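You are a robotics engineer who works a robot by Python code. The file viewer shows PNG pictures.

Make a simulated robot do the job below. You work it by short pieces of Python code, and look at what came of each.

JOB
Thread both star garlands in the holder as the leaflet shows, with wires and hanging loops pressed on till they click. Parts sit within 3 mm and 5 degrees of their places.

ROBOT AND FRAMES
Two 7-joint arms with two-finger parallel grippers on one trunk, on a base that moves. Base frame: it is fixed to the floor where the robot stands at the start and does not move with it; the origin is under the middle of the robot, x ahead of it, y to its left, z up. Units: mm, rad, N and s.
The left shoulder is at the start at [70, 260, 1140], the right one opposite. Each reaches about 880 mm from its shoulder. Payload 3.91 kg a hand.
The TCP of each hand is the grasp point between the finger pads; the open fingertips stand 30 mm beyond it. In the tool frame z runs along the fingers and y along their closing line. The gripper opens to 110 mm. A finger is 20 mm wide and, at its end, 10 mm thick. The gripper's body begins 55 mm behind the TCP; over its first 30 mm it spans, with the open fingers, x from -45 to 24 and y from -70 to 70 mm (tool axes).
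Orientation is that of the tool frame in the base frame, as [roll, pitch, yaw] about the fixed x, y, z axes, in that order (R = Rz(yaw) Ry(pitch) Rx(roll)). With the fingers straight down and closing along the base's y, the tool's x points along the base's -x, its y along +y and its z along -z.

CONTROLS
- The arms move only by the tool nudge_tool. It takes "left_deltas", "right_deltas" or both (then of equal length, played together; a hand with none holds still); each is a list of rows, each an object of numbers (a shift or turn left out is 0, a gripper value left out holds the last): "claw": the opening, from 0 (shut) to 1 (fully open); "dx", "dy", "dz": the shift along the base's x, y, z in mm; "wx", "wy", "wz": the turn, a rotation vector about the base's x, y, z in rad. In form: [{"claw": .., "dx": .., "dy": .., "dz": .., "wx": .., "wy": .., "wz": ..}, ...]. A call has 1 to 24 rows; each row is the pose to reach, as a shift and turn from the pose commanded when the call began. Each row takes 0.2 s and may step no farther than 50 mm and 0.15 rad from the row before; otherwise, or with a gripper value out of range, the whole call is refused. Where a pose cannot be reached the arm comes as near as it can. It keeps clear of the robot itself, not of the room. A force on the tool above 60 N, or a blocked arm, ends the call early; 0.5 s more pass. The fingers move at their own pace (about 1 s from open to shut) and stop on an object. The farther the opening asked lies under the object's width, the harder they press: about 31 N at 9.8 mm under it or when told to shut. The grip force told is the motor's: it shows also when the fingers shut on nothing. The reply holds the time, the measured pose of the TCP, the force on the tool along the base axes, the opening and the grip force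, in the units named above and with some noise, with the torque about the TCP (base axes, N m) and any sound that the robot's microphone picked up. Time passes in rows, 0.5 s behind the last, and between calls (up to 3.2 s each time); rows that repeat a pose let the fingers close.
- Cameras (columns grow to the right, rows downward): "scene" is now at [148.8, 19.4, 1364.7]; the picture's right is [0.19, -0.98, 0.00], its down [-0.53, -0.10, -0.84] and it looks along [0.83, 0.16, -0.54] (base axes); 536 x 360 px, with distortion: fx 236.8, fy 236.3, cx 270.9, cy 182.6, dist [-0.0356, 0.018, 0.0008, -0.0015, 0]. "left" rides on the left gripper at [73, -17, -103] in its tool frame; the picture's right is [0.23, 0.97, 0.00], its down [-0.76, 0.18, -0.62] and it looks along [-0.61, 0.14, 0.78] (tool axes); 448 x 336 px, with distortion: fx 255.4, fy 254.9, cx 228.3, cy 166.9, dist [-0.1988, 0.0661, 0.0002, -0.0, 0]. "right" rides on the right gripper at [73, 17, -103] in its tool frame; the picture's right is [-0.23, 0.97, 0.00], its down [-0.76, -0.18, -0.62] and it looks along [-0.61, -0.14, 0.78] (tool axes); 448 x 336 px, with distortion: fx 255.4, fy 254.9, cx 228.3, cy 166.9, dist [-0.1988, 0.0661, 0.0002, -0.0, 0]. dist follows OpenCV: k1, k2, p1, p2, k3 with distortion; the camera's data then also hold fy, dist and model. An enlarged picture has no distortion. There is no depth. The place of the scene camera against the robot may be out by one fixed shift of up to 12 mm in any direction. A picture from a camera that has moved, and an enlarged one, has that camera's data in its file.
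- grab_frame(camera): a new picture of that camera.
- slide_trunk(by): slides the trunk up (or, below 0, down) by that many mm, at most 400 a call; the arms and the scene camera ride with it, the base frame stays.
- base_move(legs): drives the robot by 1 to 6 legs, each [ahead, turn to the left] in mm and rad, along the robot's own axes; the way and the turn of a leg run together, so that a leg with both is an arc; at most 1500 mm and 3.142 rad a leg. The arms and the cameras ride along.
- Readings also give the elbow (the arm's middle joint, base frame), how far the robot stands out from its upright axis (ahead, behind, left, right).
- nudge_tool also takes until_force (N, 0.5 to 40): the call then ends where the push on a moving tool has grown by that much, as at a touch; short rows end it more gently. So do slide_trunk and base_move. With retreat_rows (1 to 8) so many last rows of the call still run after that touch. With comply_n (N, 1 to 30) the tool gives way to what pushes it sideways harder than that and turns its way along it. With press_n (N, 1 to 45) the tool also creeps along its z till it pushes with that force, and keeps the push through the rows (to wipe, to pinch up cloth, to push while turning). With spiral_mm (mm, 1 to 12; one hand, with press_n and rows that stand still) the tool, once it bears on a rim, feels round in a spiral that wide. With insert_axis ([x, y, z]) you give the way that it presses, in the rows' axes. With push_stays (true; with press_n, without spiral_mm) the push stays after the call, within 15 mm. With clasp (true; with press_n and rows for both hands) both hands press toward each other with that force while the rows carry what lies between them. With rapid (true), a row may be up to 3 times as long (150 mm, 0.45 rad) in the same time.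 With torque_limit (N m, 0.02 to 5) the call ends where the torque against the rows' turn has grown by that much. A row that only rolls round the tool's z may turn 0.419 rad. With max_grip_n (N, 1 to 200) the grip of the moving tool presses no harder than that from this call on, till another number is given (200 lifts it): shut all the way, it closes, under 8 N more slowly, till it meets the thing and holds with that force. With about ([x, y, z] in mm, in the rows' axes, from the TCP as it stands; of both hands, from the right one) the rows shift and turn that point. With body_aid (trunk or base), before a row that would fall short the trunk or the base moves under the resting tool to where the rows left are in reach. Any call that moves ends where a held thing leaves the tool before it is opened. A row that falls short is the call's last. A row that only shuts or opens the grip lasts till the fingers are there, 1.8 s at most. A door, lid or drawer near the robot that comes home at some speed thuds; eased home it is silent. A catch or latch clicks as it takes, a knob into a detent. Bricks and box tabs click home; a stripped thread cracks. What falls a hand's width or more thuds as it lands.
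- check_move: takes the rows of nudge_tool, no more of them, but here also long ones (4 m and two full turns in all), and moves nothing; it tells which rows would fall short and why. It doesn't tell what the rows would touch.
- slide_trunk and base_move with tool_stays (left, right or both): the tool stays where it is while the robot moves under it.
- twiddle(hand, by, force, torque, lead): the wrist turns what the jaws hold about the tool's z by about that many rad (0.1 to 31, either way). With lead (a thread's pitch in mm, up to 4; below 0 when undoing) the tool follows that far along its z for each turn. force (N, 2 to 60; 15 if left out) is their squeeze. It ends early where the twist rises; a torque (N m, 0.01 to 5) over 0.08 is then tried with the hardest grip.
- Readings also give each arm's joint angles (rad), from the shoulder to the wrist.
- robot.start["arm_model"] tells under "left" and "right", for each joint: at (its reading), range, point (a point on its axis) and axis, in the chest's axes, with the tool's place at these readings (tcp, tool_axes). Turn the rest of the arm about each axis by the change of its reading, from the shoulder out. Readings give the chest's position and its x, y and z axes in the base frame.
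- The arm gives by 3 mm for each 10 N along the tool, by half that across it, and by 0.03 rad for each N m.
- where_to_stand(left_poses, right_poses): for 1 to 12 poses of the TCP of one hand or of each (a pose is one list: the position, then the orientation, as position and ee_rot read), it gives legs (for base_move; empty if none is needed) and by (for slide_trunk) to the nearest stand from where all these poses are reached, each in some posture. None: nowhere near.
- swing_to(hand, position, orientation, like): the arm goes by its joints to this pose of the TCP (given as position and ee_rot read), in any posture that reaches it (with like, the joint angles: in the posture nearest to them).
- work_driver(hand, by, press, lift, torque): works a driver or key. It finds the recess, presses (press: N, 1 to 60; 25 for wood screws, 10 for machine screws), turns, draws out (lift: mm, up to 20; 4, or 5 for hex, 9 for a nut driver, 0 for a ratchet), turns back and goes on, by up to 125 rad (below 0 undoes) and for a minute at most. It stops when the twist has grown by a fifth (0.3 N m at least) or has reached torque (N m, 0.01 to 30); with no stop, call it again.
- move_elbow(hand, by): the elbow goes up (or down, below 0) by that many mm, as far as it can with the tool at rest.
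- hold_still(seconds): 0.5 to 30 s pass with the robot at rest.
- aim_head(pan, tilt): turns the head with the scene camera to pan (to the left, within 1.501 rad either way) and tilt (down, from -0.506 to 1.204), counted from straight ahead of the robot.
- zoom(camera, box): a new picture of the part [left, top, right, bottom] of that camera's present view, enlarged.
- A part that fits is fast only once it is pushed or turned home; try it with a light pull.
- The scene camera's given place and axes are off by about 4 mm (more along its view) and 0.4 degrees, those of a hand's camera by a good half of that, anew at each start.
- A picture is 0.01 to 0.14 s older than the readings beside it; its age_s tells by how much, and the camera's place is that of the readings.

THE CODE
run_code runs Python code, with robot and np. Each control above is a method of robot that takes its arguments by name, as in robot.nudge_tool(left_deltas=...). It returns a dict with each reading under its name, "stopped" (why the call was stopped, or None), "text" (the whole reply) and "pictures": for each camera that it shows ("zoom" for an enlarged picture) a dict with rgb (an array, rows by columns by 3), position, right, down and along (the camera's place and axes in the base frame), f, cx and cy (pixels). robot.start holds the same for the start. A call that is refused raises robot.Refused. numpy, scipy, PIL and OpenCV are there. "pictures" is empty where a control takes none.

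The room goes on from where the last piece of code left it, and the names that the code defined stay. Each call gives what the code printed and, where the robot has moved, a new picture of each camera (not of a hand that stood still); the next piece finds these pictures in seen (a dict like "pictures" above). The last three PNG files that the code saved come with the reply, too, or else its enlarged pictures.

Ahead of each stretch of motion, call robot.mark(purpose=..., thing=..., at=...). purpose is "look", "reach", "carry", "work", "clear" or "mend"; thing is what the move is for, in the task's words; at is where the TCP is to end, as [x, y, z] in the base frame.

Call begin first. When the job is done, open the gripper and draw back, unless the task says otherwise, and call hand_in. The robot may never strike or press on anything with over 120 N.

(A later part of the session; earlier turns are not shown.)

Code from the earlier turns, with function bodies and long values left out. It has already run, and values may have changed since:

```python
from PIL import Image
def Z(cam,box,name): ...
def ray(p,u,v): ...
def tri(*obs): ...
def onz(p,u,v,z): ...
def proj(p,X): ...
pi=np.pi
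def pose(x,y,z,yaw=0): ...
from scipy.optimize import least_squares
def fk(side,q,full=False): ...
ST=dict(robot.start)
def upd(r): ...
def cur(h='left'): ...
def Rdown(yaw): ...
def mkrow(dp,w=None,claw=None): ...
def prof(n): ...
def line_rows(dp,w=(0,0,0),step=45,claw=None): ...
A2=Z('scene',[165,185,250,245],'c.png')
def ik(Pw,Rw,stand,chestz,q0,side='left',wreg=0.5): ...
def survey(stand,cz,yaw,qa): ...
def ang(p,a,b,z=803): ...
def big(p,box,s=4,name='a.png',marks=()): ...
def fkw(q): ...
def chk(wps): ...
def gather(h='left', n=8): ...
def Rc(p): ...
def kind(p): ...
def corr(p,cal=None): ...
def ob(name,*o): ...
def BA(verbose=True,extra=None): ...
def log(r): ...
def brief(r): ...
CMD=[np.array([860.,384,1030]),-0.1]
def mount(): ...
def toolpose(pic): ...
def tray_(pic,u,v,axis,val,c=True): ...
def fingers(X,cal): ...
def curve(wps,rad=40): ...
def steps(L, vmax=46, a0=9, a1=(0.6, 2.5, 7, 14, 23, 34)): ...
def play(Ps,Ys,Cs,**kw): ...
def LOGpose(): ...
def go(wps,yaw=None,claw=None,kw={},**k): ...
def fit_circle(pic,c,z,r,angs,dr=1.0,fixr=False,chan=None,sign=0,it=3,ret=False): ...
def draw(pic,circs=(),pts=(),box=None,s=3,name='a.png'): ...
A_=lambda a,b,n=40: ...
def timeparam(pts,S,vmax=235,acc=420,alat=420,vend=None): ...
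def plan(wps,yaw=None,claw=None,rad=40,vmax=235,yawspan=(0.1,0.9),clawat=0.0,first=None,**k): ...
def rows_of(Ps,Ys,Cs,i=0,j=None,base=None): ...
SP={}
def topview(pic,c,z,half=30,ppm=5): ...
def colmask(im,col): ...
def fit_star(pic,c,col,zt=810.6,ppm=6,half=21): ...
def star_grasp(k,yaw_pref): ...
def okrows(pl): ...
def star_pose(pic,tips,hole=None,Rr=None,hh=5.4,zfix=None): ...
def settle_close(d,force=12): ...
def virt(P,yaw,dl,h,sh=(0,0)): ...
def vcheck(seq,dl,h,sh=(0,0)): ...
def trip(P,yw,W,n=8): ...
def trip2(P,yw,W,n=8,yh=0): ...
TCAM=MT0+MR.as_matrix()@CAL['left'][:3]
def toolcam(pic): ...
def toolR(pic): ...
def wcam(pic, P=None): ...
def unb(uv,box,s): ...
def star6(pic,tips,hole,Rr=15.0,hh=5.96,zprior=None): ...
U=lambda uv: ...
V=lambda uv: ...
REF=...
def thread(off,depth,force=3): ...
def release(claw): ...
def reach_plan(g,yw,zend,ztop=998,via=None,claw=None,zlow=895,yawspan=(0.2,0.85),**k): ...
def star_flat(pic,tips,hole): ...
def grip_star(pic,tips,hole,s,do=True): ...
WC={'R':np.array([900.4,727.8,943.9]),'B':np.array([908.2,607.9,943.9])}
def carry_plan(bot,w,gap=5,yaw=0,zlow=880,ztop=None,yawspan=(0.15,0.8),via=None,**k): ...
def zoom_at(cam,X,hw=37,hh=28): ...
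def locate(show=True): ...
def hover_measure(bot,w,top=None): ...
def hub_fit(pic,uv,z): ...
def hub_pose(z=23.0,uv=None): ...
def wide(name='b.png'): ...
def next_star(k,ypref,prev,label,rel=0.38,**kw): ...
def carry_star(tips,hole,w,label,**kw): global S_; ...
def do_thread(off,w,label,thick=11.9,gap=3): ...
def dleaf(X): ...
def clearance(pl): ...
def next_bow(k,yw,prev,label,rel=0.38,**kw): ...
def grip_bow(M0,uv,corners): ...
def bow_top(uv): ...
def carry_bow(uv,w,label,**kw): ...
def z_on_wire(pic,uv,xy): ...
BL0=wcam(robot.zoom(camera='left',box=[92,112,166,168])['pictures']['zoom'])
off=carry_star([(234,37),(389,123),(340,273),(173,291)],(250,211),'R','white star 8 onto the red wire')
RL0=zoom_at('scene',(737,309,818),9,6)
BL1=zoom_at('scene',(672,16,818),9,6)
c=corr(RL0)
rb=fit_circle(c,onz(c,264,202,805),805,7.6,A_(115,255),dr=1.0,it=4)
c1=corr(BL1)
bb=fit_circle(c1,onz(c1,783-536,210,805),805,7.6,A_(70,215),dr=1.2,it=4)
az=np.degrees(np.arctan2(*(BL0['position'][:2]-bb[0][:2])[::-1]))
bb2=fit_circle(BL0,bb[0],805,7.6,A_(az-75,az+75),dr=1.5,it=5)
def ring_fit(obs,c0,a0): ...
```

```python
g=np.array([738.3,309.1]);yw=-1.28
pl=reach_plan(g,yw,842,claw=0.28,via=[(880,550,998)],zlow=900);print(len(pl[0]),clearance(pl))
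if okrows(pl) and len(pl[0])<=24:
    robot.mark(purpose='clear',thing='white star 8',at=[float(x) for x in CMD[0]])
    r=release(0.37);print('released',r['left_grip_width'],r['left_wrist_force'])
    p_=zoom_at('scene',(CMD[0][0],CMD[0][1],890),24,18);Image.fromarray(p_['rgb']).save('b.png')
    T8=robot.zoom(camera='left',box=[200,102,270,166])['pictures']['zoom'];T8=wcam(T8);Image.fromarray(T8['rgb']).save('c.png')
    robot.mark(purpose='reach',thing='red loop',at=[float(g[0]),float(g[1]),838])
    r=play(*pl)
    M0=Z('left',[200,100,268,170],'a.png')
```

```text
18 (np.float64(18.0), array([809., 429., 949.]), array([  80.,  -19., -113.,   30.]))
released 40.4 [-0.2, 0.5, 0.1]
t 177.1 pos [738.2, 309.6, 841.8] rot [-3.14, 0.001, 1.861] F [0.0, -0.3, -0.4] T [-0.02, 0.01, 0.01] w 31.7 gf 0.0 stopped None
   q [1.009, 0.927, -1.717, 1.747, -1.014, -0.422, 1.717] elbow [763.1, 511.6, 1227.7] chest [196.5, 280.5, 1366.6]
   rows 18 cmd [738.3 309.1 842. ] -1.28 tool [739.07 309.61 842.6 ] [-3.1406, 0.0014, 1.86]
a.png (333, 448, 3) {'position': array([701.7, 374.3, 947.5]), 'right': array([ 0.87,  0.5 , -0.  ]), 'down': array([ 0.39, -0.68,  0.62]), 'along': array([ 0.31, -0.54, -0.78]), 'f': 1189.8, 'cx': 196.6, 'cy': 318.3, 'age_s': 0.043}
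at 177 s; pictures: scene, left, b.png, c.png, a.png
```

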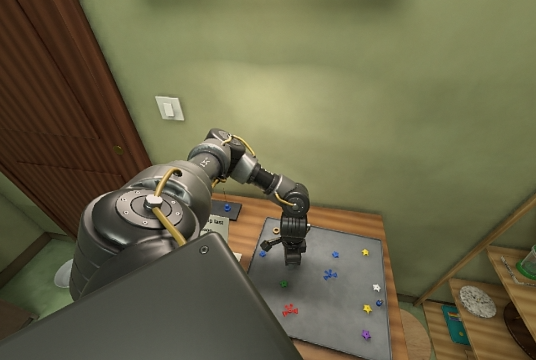

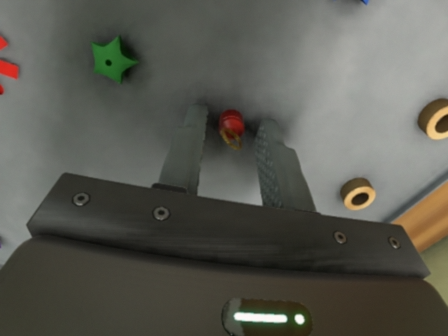

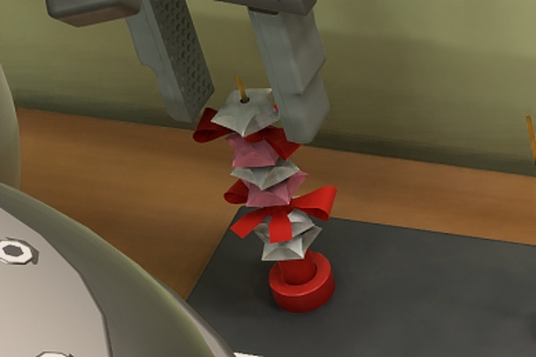

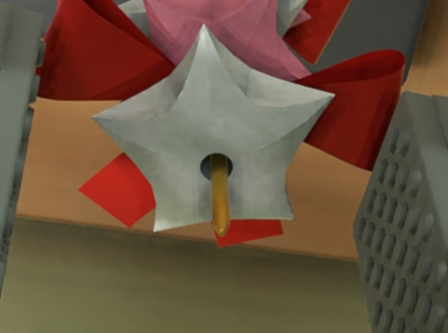

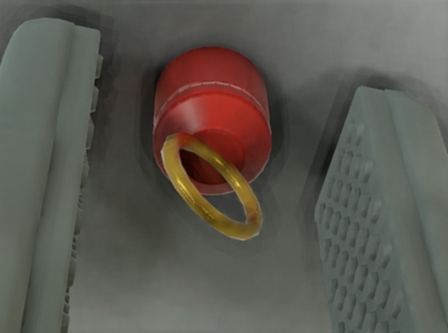

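```python
MB=robot.zoom(camera='left',box=[205,104,260,156])['pictures']['zoom'];tb=toolcam(MB)
def cap_fit(pic,c0,zb):
    tb=toolcam(pic)
    b=fit_circle(tb,c0,zb,7.45,A_(-13-70,-13+70,60),dr=1.2,it=5,chan=(1,-1,0),sign=-1) 
    s_=fit_circle(tb,b[0],zb-9.6,7.45,A_(-13-65,-13+65,60),dr=0.6,it=3,chan=(0,1,1),sign=1)
    f_=fit_circle(tb,b[0],zb-12.2,7.45,A_(100,240,60),dr=0.8,it=4,chan=(1,-1,0),sign=-1)
    return b,s_,f_
for zb in (36.4,37.2,38): print(zb,cap_fit(MB,(0,0),zb))
b,s_,f_=cap_fit(MB,(0,0),37.2)
def ring_tool(pic,pts,c,zc,a0):
    tb=toolcam(pic);t=np.linspace(0,2*pi,720)
    def f(x):
        X=np.c_[c[0]+x[1]*np.cos(t)*np.cos(x[0]),c[1]+x[1]*np.cos(t)*np.sin(x[0]),x[2]+x[1]*np.sin(t)];uv=proj(tb,X)
        return [np.linalg.norm(uv-q,axis=1).min() for q in pts]+[(x[1]-7)*5,(x[2]-zc)*2]
    best=min((least_squares(f,[a,7,zc],diff_step=1e-3) for a in (a0,a0+0.5,a0-0.5)),key=lambda s:s.cost);return best.x,np.abs(best.fun).max()
print(ring_tool(M0,[(171,148),(180,178),(207,213),(240,232),(255,222),(245,192),(215,160),(187,141)],b[0],37.7-22.3,2.2))
draw(tb,[b[:2],s_[:2],f_[:2]],box=(110,0,340,333),s=3);
```

```text
36.4 ((array([ 0.92, -0.6 , 36.4 ]), np.float64(7.37446032859254), 0.0130092176765908), (array([ 0.79, -0.59, 26.8 ]), np.float64(7.190132545925024), 0.022484277559343013), (array([ 0.88, -0.65, 24.2 ]), np.float64(7.354756167178211), 0.03802617265379826))
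37.2 ((array([ 0.5 , -0.49, 37.2 ]), np.float64(7.416789394316842), 0.013067365561917565), (array([ 0.34, -0.47, 27.6 ]), np.float64(7.230403556185171), 0.01728071577950896), (array([ 0.42, -0.53, 25.  ]), np.float64(7.396703901379434), 0.03516740418157793))
38 ((array([ 0.09, -0.38, 38.  ]), np.float64(7.456494381294497), 0.011947921425104369), (array([-0.11, -0.35, 28.4 ]), np.float64(7.278852938995943), 0.01727639486027055), (array([-0.04, -0.41, 25.8 ]), np.float64(7.442295047967674), 0.035569213462878224))
(array([ 2.1 ,  6.92, 15.28]), np.float64(1.4039563658739476))
at 177 s; pictures: a.png
```

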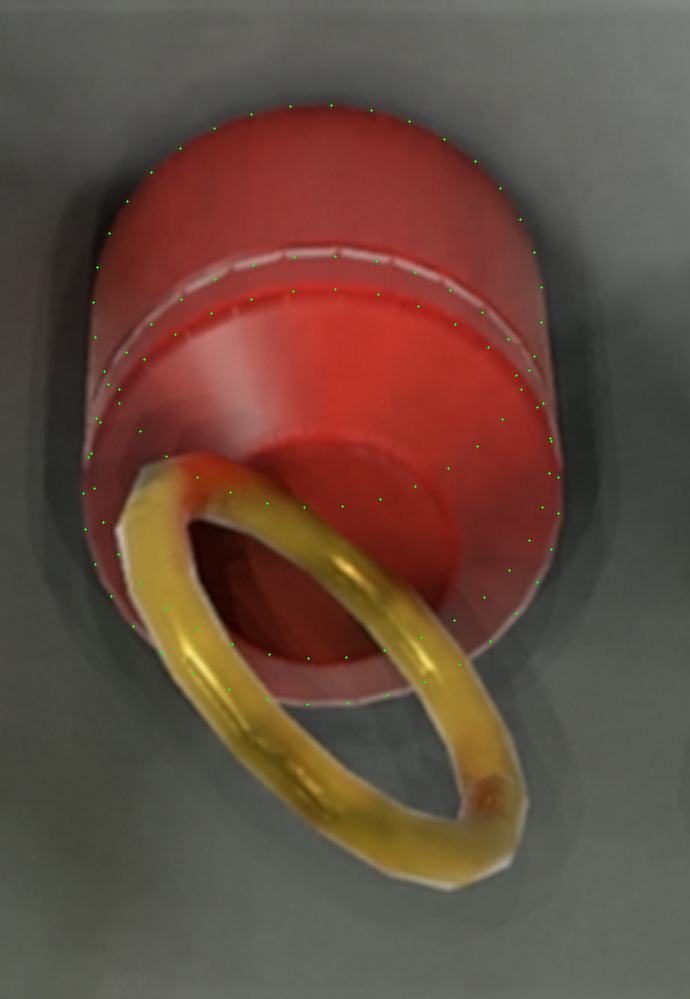

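```python
d=toolR(MB).apply([0.4,-0.47,0]);d[2]=-4
r=settle_close(d,force=30)
M2=robot.zoom(camera='left',box=[205,106,260,160])['pictures']['zoom']
for zb in (32.6,33.4,34.2): print(zb,cap_fit(M2,(0,0),zb))
b,s_,f_=cap_fit(M2,(0,0),33.4);draw(toolcam(M2),[b[:2],s_[:2],f_[:2]],box=(110,0,340,333),s=3);
```

```text
t 178.3 pos [738.3, 311.1, 840.0] rot [-3.141, 0.002, 1.863] F [0.2, 0.7, 0.7] T [0.0, -0.06, 0.05] w 13.7 gf 31.8 stopped None
   q [1.002, 0.925, -1.717, 1.738, -1.005, -0.424, 1.71] elbow [762.6, 515.2, 1228.6] chest [196.5, 280.6, 1366.6]
   tool [738.57 310.01 839.82]
32.6 ((array([-0.22, -0.39, 32.6 ]), np.float64(7.404608615410601), 0.017318309995742798), (array([ 0.46, -0.44, 23.  ]), np.float64(6.899182448548258), 0.03327122397645832), (array([-0.22, -0.32, 20.4 ]), np.float64(7.15094371029547), 0.05685047801625487))
33.4 ((array([-0.65, -0.27, 33.4 ]), np.float64(7.44391146116185), 0.018155065311213914), (array([-0.05, -0.31, 23.8 ]), np.float64(6.9898542355551845), 0.03199631111744994), (array([-0.81, -0.12, 21.2 ]), np.float64(7.0662972832606386), 0.09529560154891525))
34.2 ((array([-1.09, -0.16, 34.2 ]), np.float64(7.492741040386667), 0.017404405408667056), (array([-0.52, -0.19, 24.6 ]), np.float64(7.039266207130807), 0.03060192544201934), (array([-1.11, -0.11, 22.  ]), np.float64(7.301859070211895), 0.04466561392274704))
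at 178 s; pictures: scene, left, a.png
```

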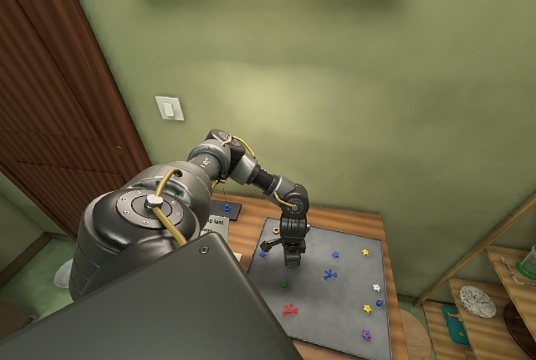

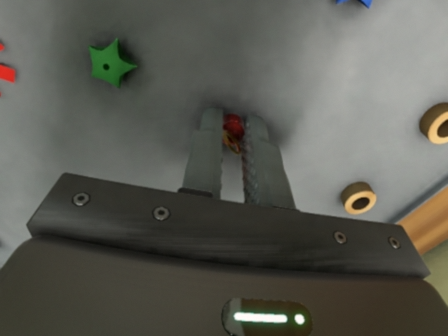

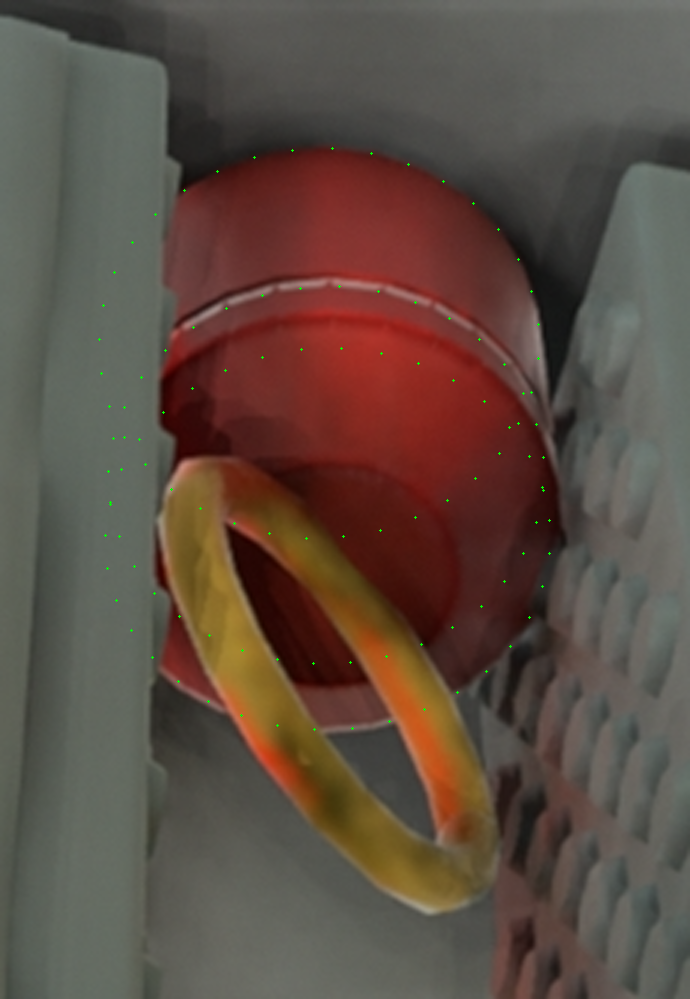

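```python
GS=robot.zoom(camera='left',box=[75,30,150,96])['pictures']['zoom'];Image.fromarray(GS['rgb']).save('b.png')
wc=wcam(GS);zz=810.2
cc,a,Rr,e,im=fit_star(wc,(663,313),'green',zt=zz,ppm=12);print(cc,Rr,e)
hc=fit_circle(wc,cc,zz+5.95,1.88,A_(0,360),dr=0.7,it=4);print('hole',hc, 'TCP',ST['left_position'])
def arcs(pic,c,zb,lim):
    tb=toolcam(pic);out=[]
    out.append(fit_circle(tb,c,zb,7.43,A_(*lim[0],50),dr=0.7,it=4,chan=(1,-1,0),sign=-1,fixr=True))
    out.append(fit_circle(tb,c,zb-9.6,7.25,A_(*lim[1],50),dr=0.6,it=4,chan=(0,1,1),sign=1,fixr=True))
    out.append(fit_circle(tb,c,zb-12.2,7.41,A_(*lim[2],50),dr=0.7,it=4,chan=(1,-1,0),sign=-1,fixr=True))
    return out
lim=((-45,55),(-45,55),(150,215))
print('before',[o[0] for o in arcs(MB,(0.4,-0.47),37.4,lim)])
for zb in (33.0,33.4,34.4): print(zb,[o[0] for o in arcs(M2,(-0.65-(zb-33.4)*0.55,-0.25),zb,lim)])
U2=lambda p:unb(p,(110,0),3)
print(ring_tool(M2,[U2(p) for p in ((192,520),(215,640),(280,760),(360,850),(440,880),(470,830),(430,700),(360,600),(270,505))],(-0.65,-0.25),33.8-22.3,2.3))
```

```text
[664.48 309.48] 10.240250249853094 8.986161567501489
hole (array([664.64, 310.02, 816.15]), np.float64(2.195459454064217), 0.08874986358741732) TCP [738.3, 311.1, 840.0]
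before [array([ 0.39, -0.46, 37.4 ]), array([ 0.22, -0.44, 27.8 ]), array([ 0.28, -0.61, 25.2 ])]
33.0 [array([-0.44, -0.32, 33.  ]), array([-0.14, -0.36, 23.4 ]), array([-0.2 , -0.28, 20.8 ])]
33.4 [array([-0.64, -0.26, 33.4 ]), array([-0.34, -0.3 , 23.8 ]), array([-0.46, -0.22, 21.2 ])]
34.4 [array([-1.12, -0.12, 34.4 ]), array([-0.86, -0.15, 24.8 ]), array([-1.13, -0.06, 22.2 ])]
(array([ 2.25,  7.02, 12.89]), np.float64(2.78464628051632))
at 178 s; pictures: b.png
```

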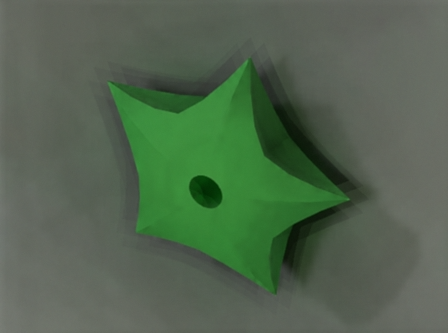

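```python
print(star_pose(GS,[(107,81),(250,56),(351,199),(276,294),(135,232)],(205,191.5),Rr=15.0))
GS2=robot.zoom(camera='left',box=[335,175,410,225])['pictures']['zoom']
tc=toolcam(GS)
h=onz(tc,205,191.5,22);hc=fit_circle(tc,h,22,1.88,A_(0,360,80),dr=0.4);print(hc,'z by hole',TCAM[2]+(22-TCAM[2])*1.88/hc[1])
# baseline: the two empty cups and the green star have known places
cupB=fit_circle(wcam(GS2),(857,305.7),816,7.5,A_(0,360,60),dr=1.5,it=5);print(cupB);draw(wcam(GS2),[cupB[:2]],s=2);
```

```text
(array([ 25.01, -73.31,  29.72,   0.26,  14.8 ,   6.18]), np.float64(1.1640781070212824))
(array([ 25.63, -72.68,  22.  ]), np.float64(1.8366011484908624), 0.011358939374430554) z by hole 25.003273433423217
(array([858.67, 305.56, 816.  ]), np.float64(7.592271223403804), 0.022162412312835666)
at 178 s; pictures: a.png
```

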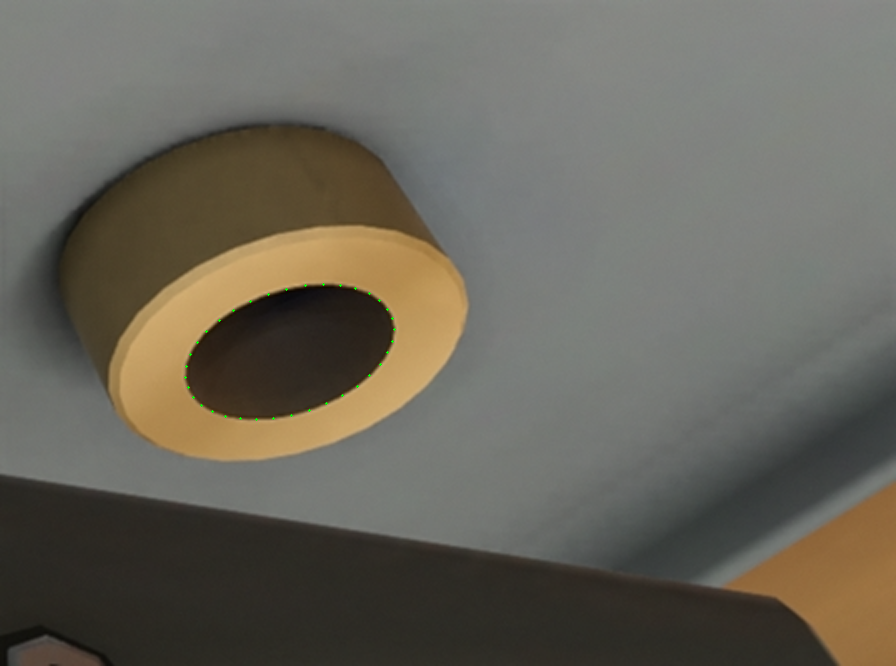

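```python
capb=np.array([-0.9,-0.2,34.4]);YH=0.72
pl=carry_plan(capb,'R',gap=9,yaw=YH,via=[(830,380,950),(885,560,1003)],yawspan=(0.1,0.85));print(len(pl[0]),clearance(pl))
if okrows(pl) and len(pl[0])<=24:
    robot.mark(purpose='carry',thing='red loop onto the red wire',at=[float(x) for x in pl[0][-1]])
    r=play(*pl)
    V0=robot.zoom(camera='left',box=[205,102,260,160])['pictures']['zoom'];V1=zoom_at('scene',(900.5,727.8,955),9,7);V2=zoom_at('left',REF['ringR'])
    big(V0,(110,0,340,333),3,'a.png');big(V1,(130,0,420,357),3,'b.png');Image.fromarray(V2['rgb']).save('c.png')
```

```text
21 (np.float64(49.4), array([839., 420., 960.]), array([  80.,  -19., -113.,   30.]))
t 183.0 pos [899.9, 727.1, 985.4] rot [-3.141, 0.006, -2.425] F [0.0, -0.8, -1.2] T [-0.01, -0.05, -0.01] w 13.7 gf 31.3 stopped None
   q [1.059, 1.588, -1.595, 1.086, -1.086, 0.244, 2.55] elbow [682.0, 706.8, 1350.1] chest [197.9, 281.1, 1361.8]
   rows 21 cmd [899.69 727.16 987.3 ] 0.72 tool [899.42 726.85 986.88] [-3.1402, 0.0058, -2.4278]
at 183 s; pictures: scene, left, a.png, b.png, c.png
```

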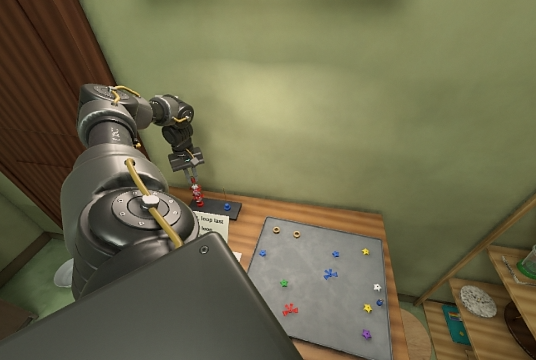

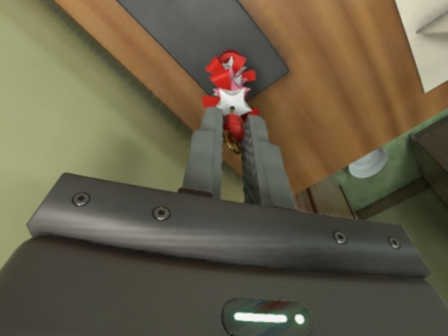

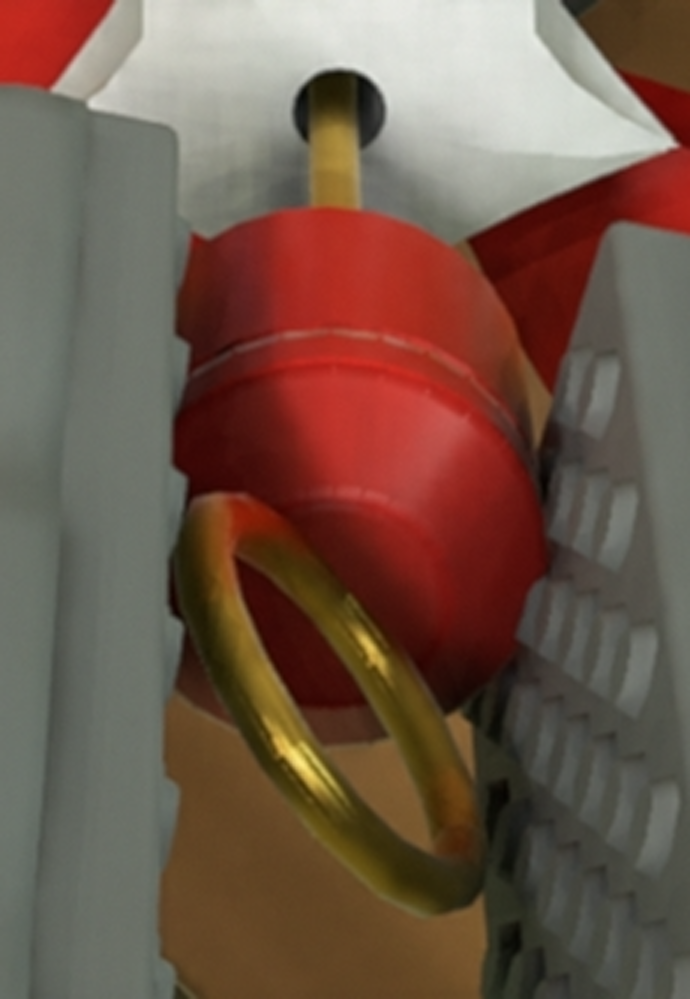

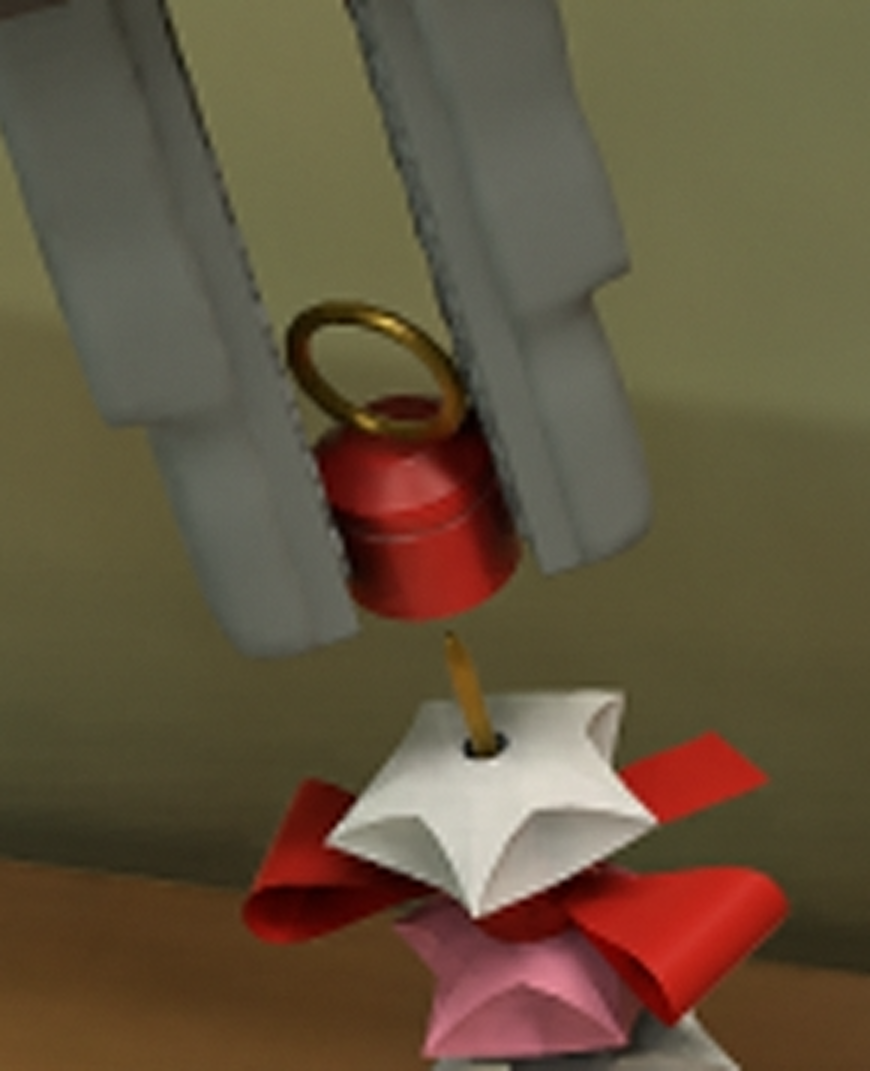

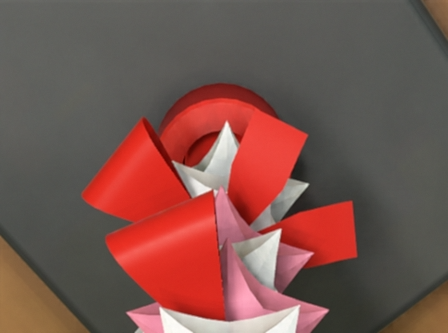

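```python
def cap_offset(V0,V1,hs_hand,wire_hand,hs_scene,tip_scene,zs=932.6,name='a.png'):
    wc=wcam(V0);P=np.array(ST['left_position']);R=toolR(V0)
    zs=zs+(P[2]-(CMD[0][2]-0.38))*0.7      # allow for the reading's error in z
    Hs=onz(wc,*hs_hand,zs);sc_=dict(corr(V1));o,d=ray(sc_,*hs_scene);sc_['position']=Hs-d*((Hs-o)@d)
    o2,d2=ray(sc_,*tip_scene)
    # tip: on the scene ray, 11 mm over the star
    print('star hole',Hs,'tip on the scene ray',[onz(sc_,*tip_scene,zs+h).round(2).tolist() for h in (10.5,11,11.5)])
    n=np.cross(ray(wc,*wire_hand)[1],[0,0,1]);n/=np.linalg.norm(n);print('wire lateral from the hole (hand)',(wc['position']-Hs)@n,'n',n)
    c0=P+R.apply(capb);az=np.degrees(np.arctan2(*(sc_['position'][:2]-c0[:2])[::-1]));out=[]
    for dz in (-1.5,-0.5,0.5,1.5):
        zb=capb[2]+dz;b=arcs(V0,(capb[0]-dz*0.55,capb[1]),zb,lim);X=P+R.apply(b[0][0])
        bs=fit_circle(sc_,X,X[2],7.43,A_(az-65,az+65,50),dr=1.3,it=5,chan=(1,-1,0),sign=-1,fixr=True)
        print(' zb',zb,'hand',X,'scene',bs[0],'diff',bs[0]-X,'arcs x',[round(q[0][0],2) for q in b]);out.append((X,bs[0]))
    draw(sc_,[(bs[0],7.43)],pts=[Hs],box=(200,100,360,290),s=5,name=name);return Hs,sc_,wc,out
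Hs,sc_,wc,out=cap_offset(V0,V1,U2((339,111)),U2((335,195)),unb((486,745),(130,0),3),unb((449,634),(130,0),3))
X=REF['ringR'];cam=wcam(V2)['position'];az=np.degrees(np.arctan2(cam[1]-X[1],cam[0]-X[0]))
rr=fit_circle(wcam(V2),X,829.6+(ST['left_position'][2]-CMD[0][2]+0.38)*0.7,12.9,A_(az-70,az+25,50),dr=1.5,fixr=True,it=5);print('ring',rr,'tip by ring',REF['tipR']+rr[0]-X)
draw(wcam(V2),[rr[:2]],box=(130,60,330,220),s=4,name='b.png');
```

```text
star hole [899.23 727.02 931.54] tip on the scene ray [[901.57, 729.09, 942.04], [901.12, 728.73, 942.54], [900.66, 728.36, 943.04]]
wire lateral from the hole (hand) 0.2610022522296952 n [ 0.83 -0.56  0.  ]
 zb 32.9 hand [900.56 727.17 952.5 ] scene [900.1 727.2 952.5] diff [-0.46  0.03  0.  ] arcs x [np.float64(-0.36), np.float64(-0.02), np.float64(0.16)]
 zb 33.9 hand [900.84 727.6  951.51] scene [901.01 727.92 951.51] diff [0.17 0.32 0.  ] arcs x [np.float64(-0.84), np.float64(-0.54), np.float64(-0.5)]
 zb 34.9 hand [901.11 728.04 950.51] scene [901.92 728.66 950.51] diff [0.81 0.63 0.  ] arcs x [np.float64(-1.32), np.float64(-1.07), np.float64(-1.14)]
 zb 35.9 hand [901.38 728.47 949.51] scene [902.83 729.4  949.51] diff [1.45 0.93 0.  ] arcs x [np.float64(-1.8), np.float64(-1.58), np.float64(-1.81)]
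ring (array([899.85, 727.64, 828.54]), 12.9, 0.0445047613592493) tip by ring [900.31 727.7  942.64]
at 183 s; pictures: a.png, b.png
```

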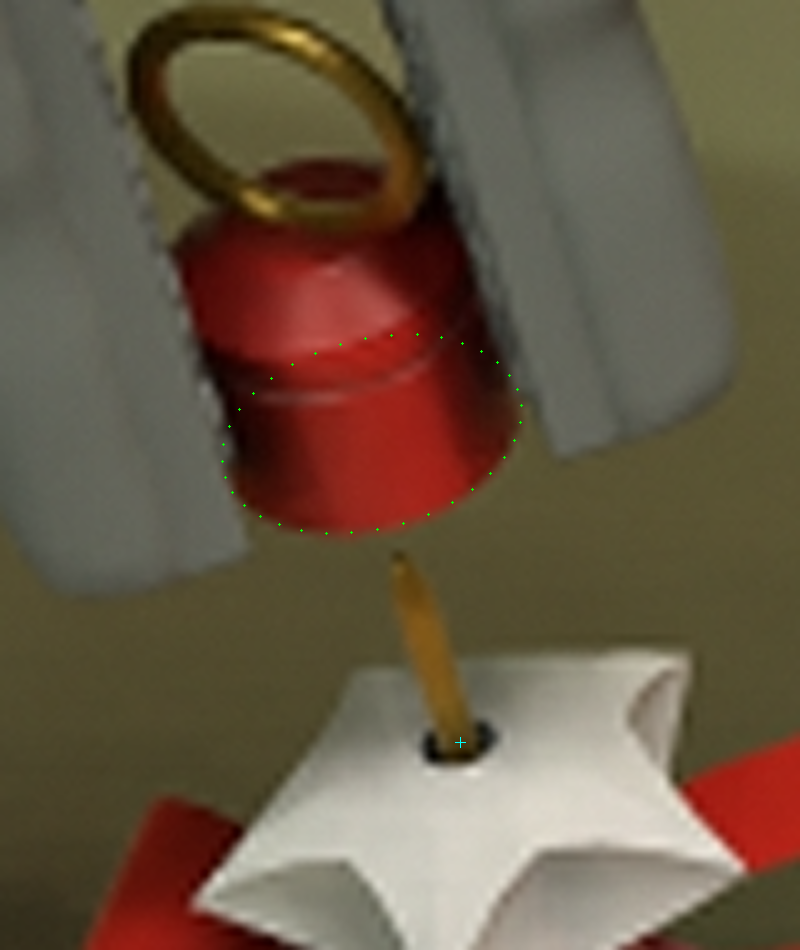

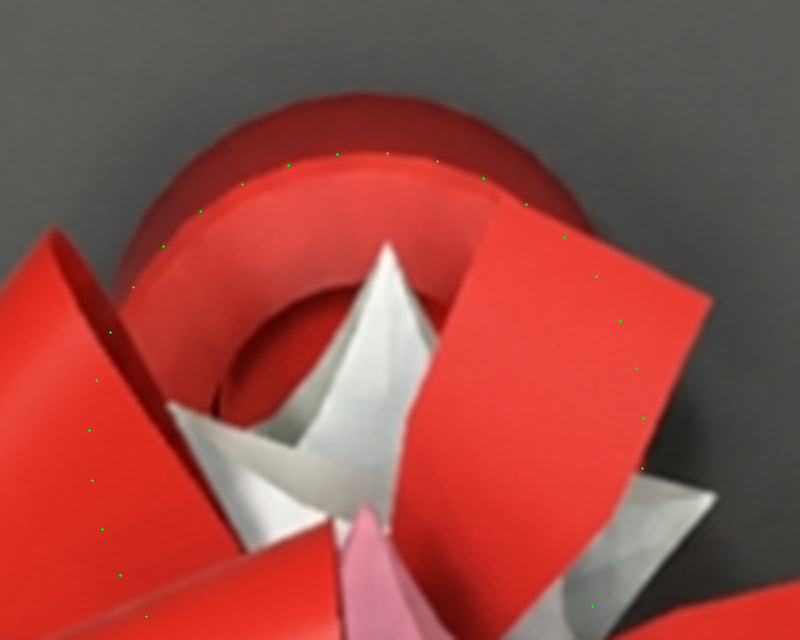

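```python
robot.mark(purpose='work',thing='press the red loop on the red wire',at=[899,727,966])
d=np.array([-0.55,0.2,0])
zs=[1,3,5,6.5,8,9.5,11,13,15,17,18.5,20,21.5,23,24.5]
rows=[mkrow(d*min(1,(i+1)/2)+[0,0,-z]) for i,z in enumerate(zs)]
r=log(robot.nudge_tool(left_deltas=rows,until_force=8));brief(r);print(LOGpose()[0])
V3=Z('left',[195,90,270,166],'a.png');V4=zoom_at('scene',(900.5,727.8,940),12,9);Image.fromarray(V4['rgb']).save('b.png')
```

```text
t 186.2 pos [899.0, 728.4, 971.2] rot [-3.141, 0.003, -2.422] F [-0.5, -0.7, 0.5] T [-0.07, 0.01, -0.03] w 13.7 gf 31.2 stopped stopped in row 14 (left hand): the force on the tool changed by as much as was asked; the commanded pose now lies on the row's line, as far along as the tool got
   q [1.019, 1.566, -1.623, 1.068, -1.023, 0.276, 2.574] elbow [685.7, 702.5, 1345.3] chest [198.2, 281.0, 1361.8]
   >> heard: snap
   >> stopped in row 14 (left hand): the force on the tool changed by as much as was asked; the commanded pose now lies on the row's line, as far along as the tool got
[898.28 728.07 969.64]
a.png (333, 448, 3) {'position': array([ 855. ,  667.1, 1074.5]), 'right': array([-0.81,  0.58, -0.  ]), 'down': array([0.45, 0.64, 0.62]), 'along': array([ 0.36,  0.51, -0.78]), 'f': 1089.4, 'cx': 205.5, 'cy': 336.4, 'age_s': 0.036}
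at 186 s; pictures: scene, left, a.png, b.png
```

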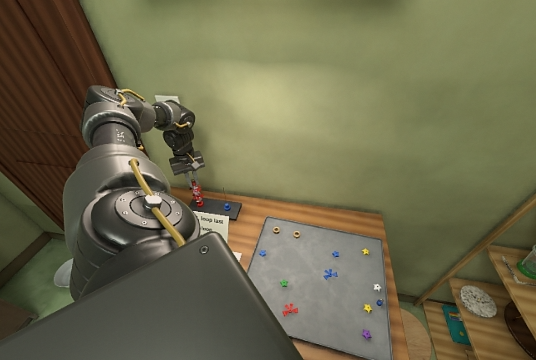

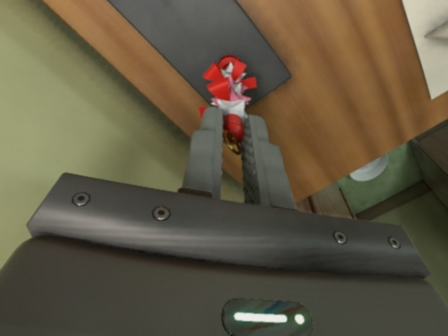

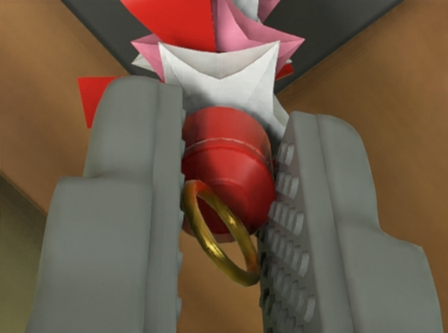

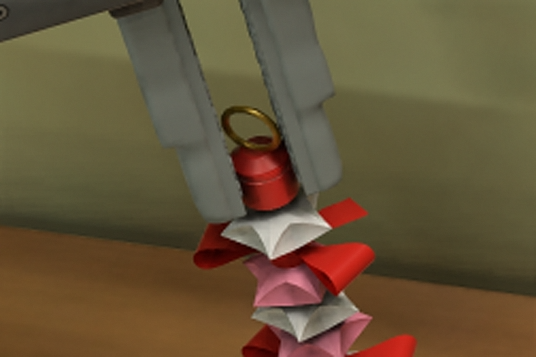

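```python
CMD[0]=np.array([899.14,727.36,970.3])
robot.mark(purpose='work',thing='red loop, light pull check',at=[899,727,972])
rows=[mkrow([0,0,z]) for z in (0.8,1.6,2.4,3.2,4.0)]
r=log(robot.nudge_tool(left_deltas=rows,until_force=3.5));brief(r);print(LOGpose()[0])
V5=zoom_at('scene',(900.5,727.8,940),12,9);Image.fromarray(np.hstack([V4['rgb'],V5['rgb']])).save('b.png')
```

```text
t 187.5 pos [899.3, 729.1, 971.1] rot [3.141, 0.003, -2.422] F [0.8, -0.2, -0.2] T [-0.01, -0.02, -0.02] w 13.9 gf 31.4 stopped stopped in row 4 (left hand): the force on the tool changed by as much as was asked; the commanded pose now lies on the row's line, as far along as the tool got
   q [1.021, 1.567, -1.62, 1.07, -1.028, 0.271, 2.574] elbow [685.7, 702.5, 1345.3] chest [197.8, 281.0, 1361.8]
   >> heard: pop
   >> stopped in row 4 (left hand): the force on the tool changed by as much as was asked; the commanded pose now lies on the row's line, as far along as the tool got
[898.81 728.04 971.81]
at 187 s; pictures: scene, b.png
```

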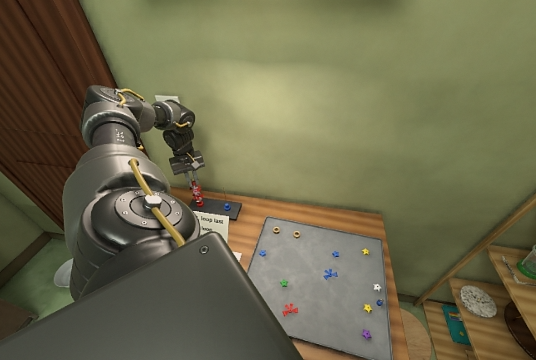

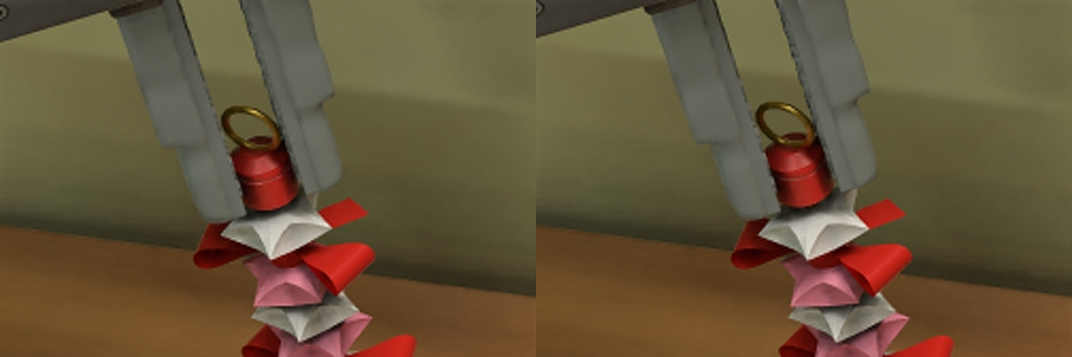

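```python
robot.mark(purpose='mend',thing='red loop: lift clear and press home again',at=[899,727,970])
zs=[3,7,10.5,11.5,10,7.5,5,2.5,0.5,-1,-2.2,-3.4,-4.6,-5.8,-7,-8.2]
r=log(robot.nudge_tool(left_deltas=[mkrow([0,0,z]) for z in zs],until_force=12));brief(r);print(LOGpose()[0])
V6=zoom_at('scene',(900.5,727.8,940),12,9);Image.fromarray(np.hstack([V4['rgb'],V6['rgb']])).save('b.png')
```

```text
t 191.1 pos [899.1, 729.1, 969.4] rot [-3.136, 0.008, -2.419] F [0.0, -0.1, -0.6] T [-0.02, -0.01, -0.01] w 13.9 gf 30.8 stopped stopped in row 16 (left hand): the force on the tool changed by as much as was asked; the commanded pose now lies on the row's line, as far along as the tool got
   q [1.004, 1.571, -1.616, 1.08, -1.007, 0.272, 2.588] elbow [681.6, 704.2, 1344.5] chest [197.9, 281.1, 1361.7]
   >> stopped in row 16 (left hand): the force on the tool changed by as much as was asked; the commanded pose now lies on the row's line, as far along as the tool got
[898.77 727.59 968.55]
at 191 s; pictures: scene, b.png
```

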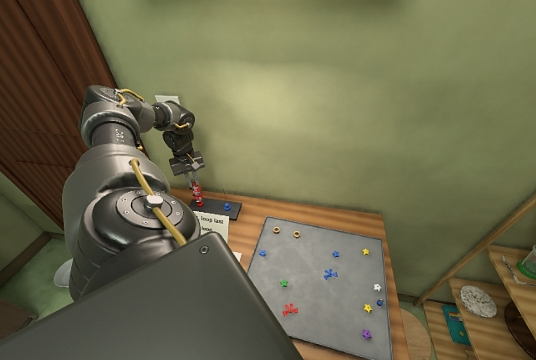

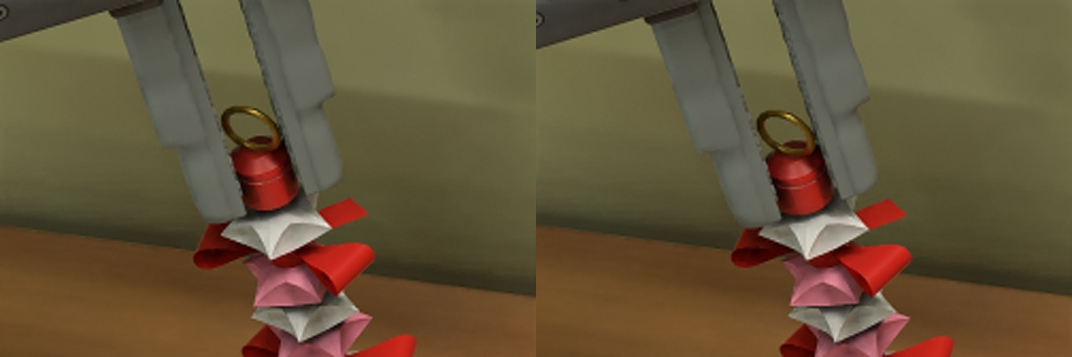

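```python
print(r['text'][-420:])
V7=robot.zoom(camera='left',box=[205,102,260,160])['pictures']['zoom'];V8=zoom_at('scene',(900.5,727.8,943),9,7)
a=big(V0,(110,0,340,333),2,None);b=big(V7,(110,0,340,333),2,None);Image.fromarray(np.hstack([a,b])).save('a.png');big(V8,(130,0,420,357),3,'b.png')
print([o[0] for o in arcs(V7,(-0.6,-0.25),33.45,lim)],[o[0] for o in arcs(V0,(-0.6,-0.25),33.45,lim)])
V9=zoom_at('scene',(900.5,727.8,850),14,10);Image.fromarray(V9['rgb']).save('c.png')
```

```text
p): [-872.0, 68.0]
robot x, y, heading: [195.4, 281.1, -0.7]
stands out: [435.0, 284.0, 846.0, 599.0]
chest position: [197.9, 281.1, 1361.7]
chest axes: [[0.7618, -0.6478, 0.0], [0.6478, 0.7618, -0.0001], [0.0001, 0.0001, 1.0]]
head pan, tilt: [0.951, 0.752]
stopped in row 16 (left hand): the force on the tool changed by as much as was asked; the commanded pose now lies on the row's line, as far along as the tool got
[array([-0.41, -0.15, 33.45]), array([-0.32, -0.24, 23.85]), array([-0.09, -0.21, 21.25])] [array([-0.62, -0.25, 33.45]), array([-0.31, -0.21, 23.85]), array([-0.2 , -0.19, 21.25])]
at 191 s; pictures: a.png, b.png, c.png
```

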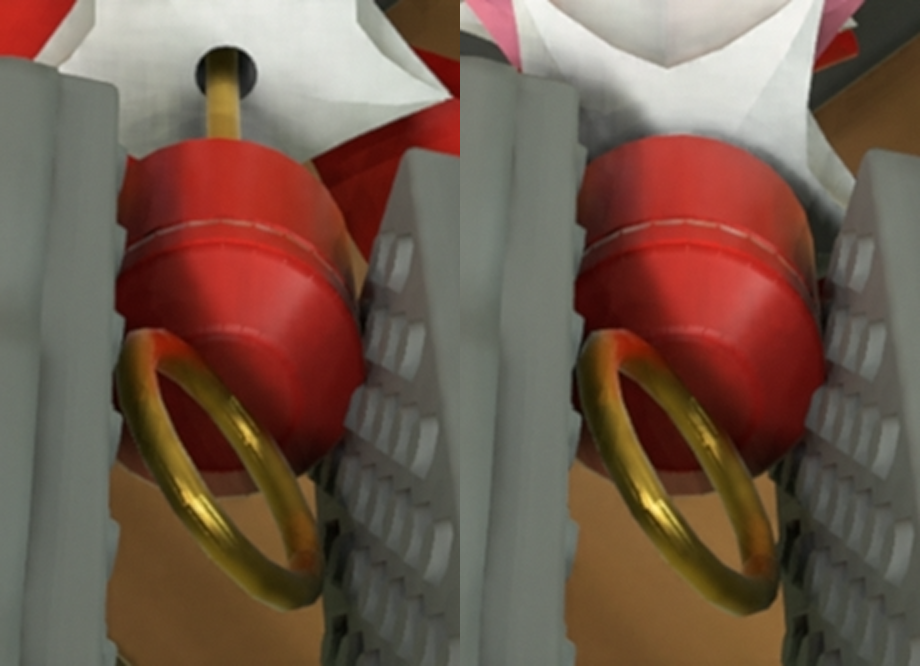

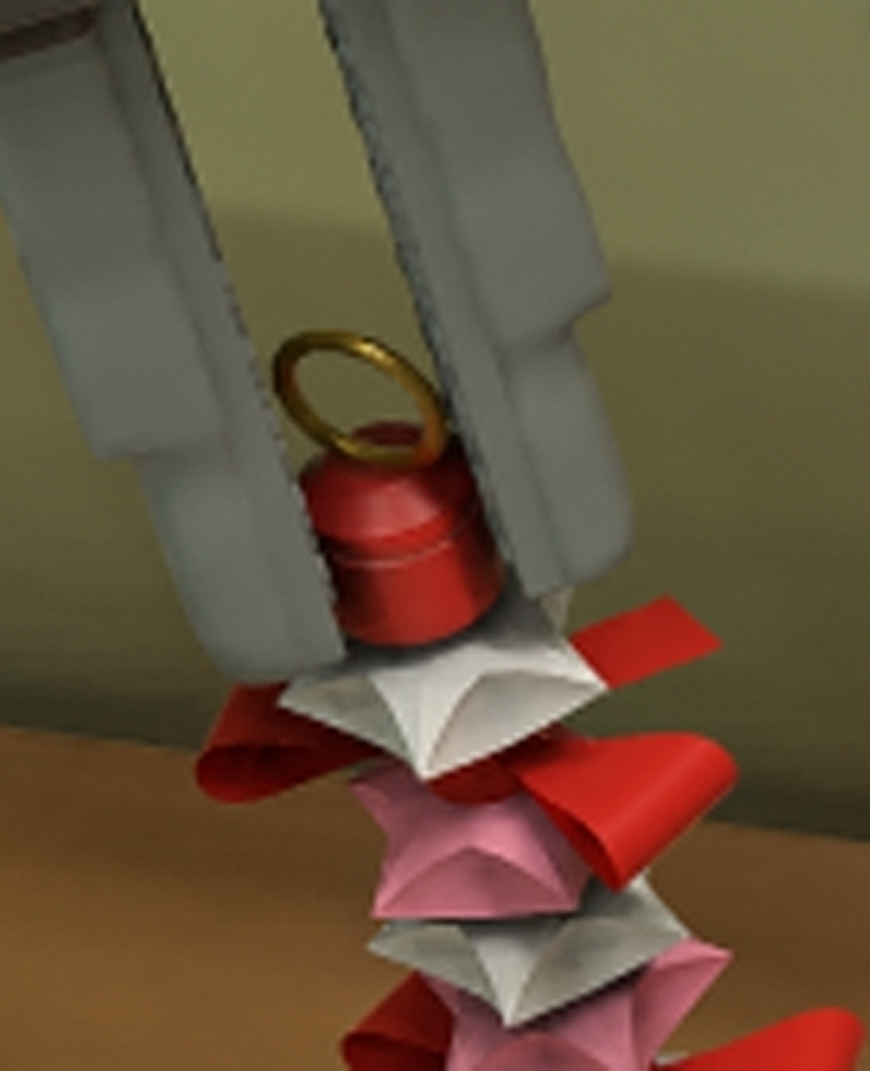

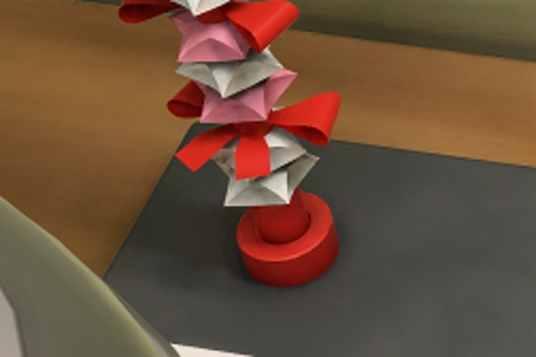

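```python
CMD[0]=np.array([899.14,727.36,968.8])
robot.mark(purpose='mend',thing='red loop: lift well clear',at=[899,727,997])
zs=[0.5,1,1.5,2,2.8,4.5,8,13,18,23,26.5,28]
r=log(robot.nudge_tool(left_deltas=[mkrow([0,0,z]) for z in zs],until_force=2.2));brief(r);print(LOGpose()[0])
if not r['stopped']: CMD[0]=CMD[0]+[0,0,28]
V0=robot.zoom(camera='left',box=[205,92,260,156])['pictures']['zoom'];V1=zoom_at('scene',(900.5,727.8,955),9,7);V2=zoom_at('left',REF['ringR'])
big(V0,(110,0,340,333),3,'a.png');big(V1,(130,0,420,357),3,'b.png');
```

```text
t 192.4 pos [899.1, 727.3, 971.1] rot [-3.141, 0.0, -2.42] F [0.3, 0.9, 2.8] T [0.0, 0.0, -0.03] w 13.9 gf 31.0 stopped stopped in row 4 (left hand): the force on the tool changed by as much as was asked; the commanded pose now lies on the row's line, as far along as the tool got
   q [1.009, 1.566, -1.609, 1.066, -1.03, 0.276, 2.574] elbow [684.4, 703.9, 1344.1] chest [197.7, 280.9, 1361.8]
   >> stopped in row 4 (left hand): the force on the tool changed by as much as was asked; the commanded pose now lies on the row's line, as far along as the tool got
[899.04 728.17 972.26]
at 192 s; pictures: scene, a.png, b.png
```

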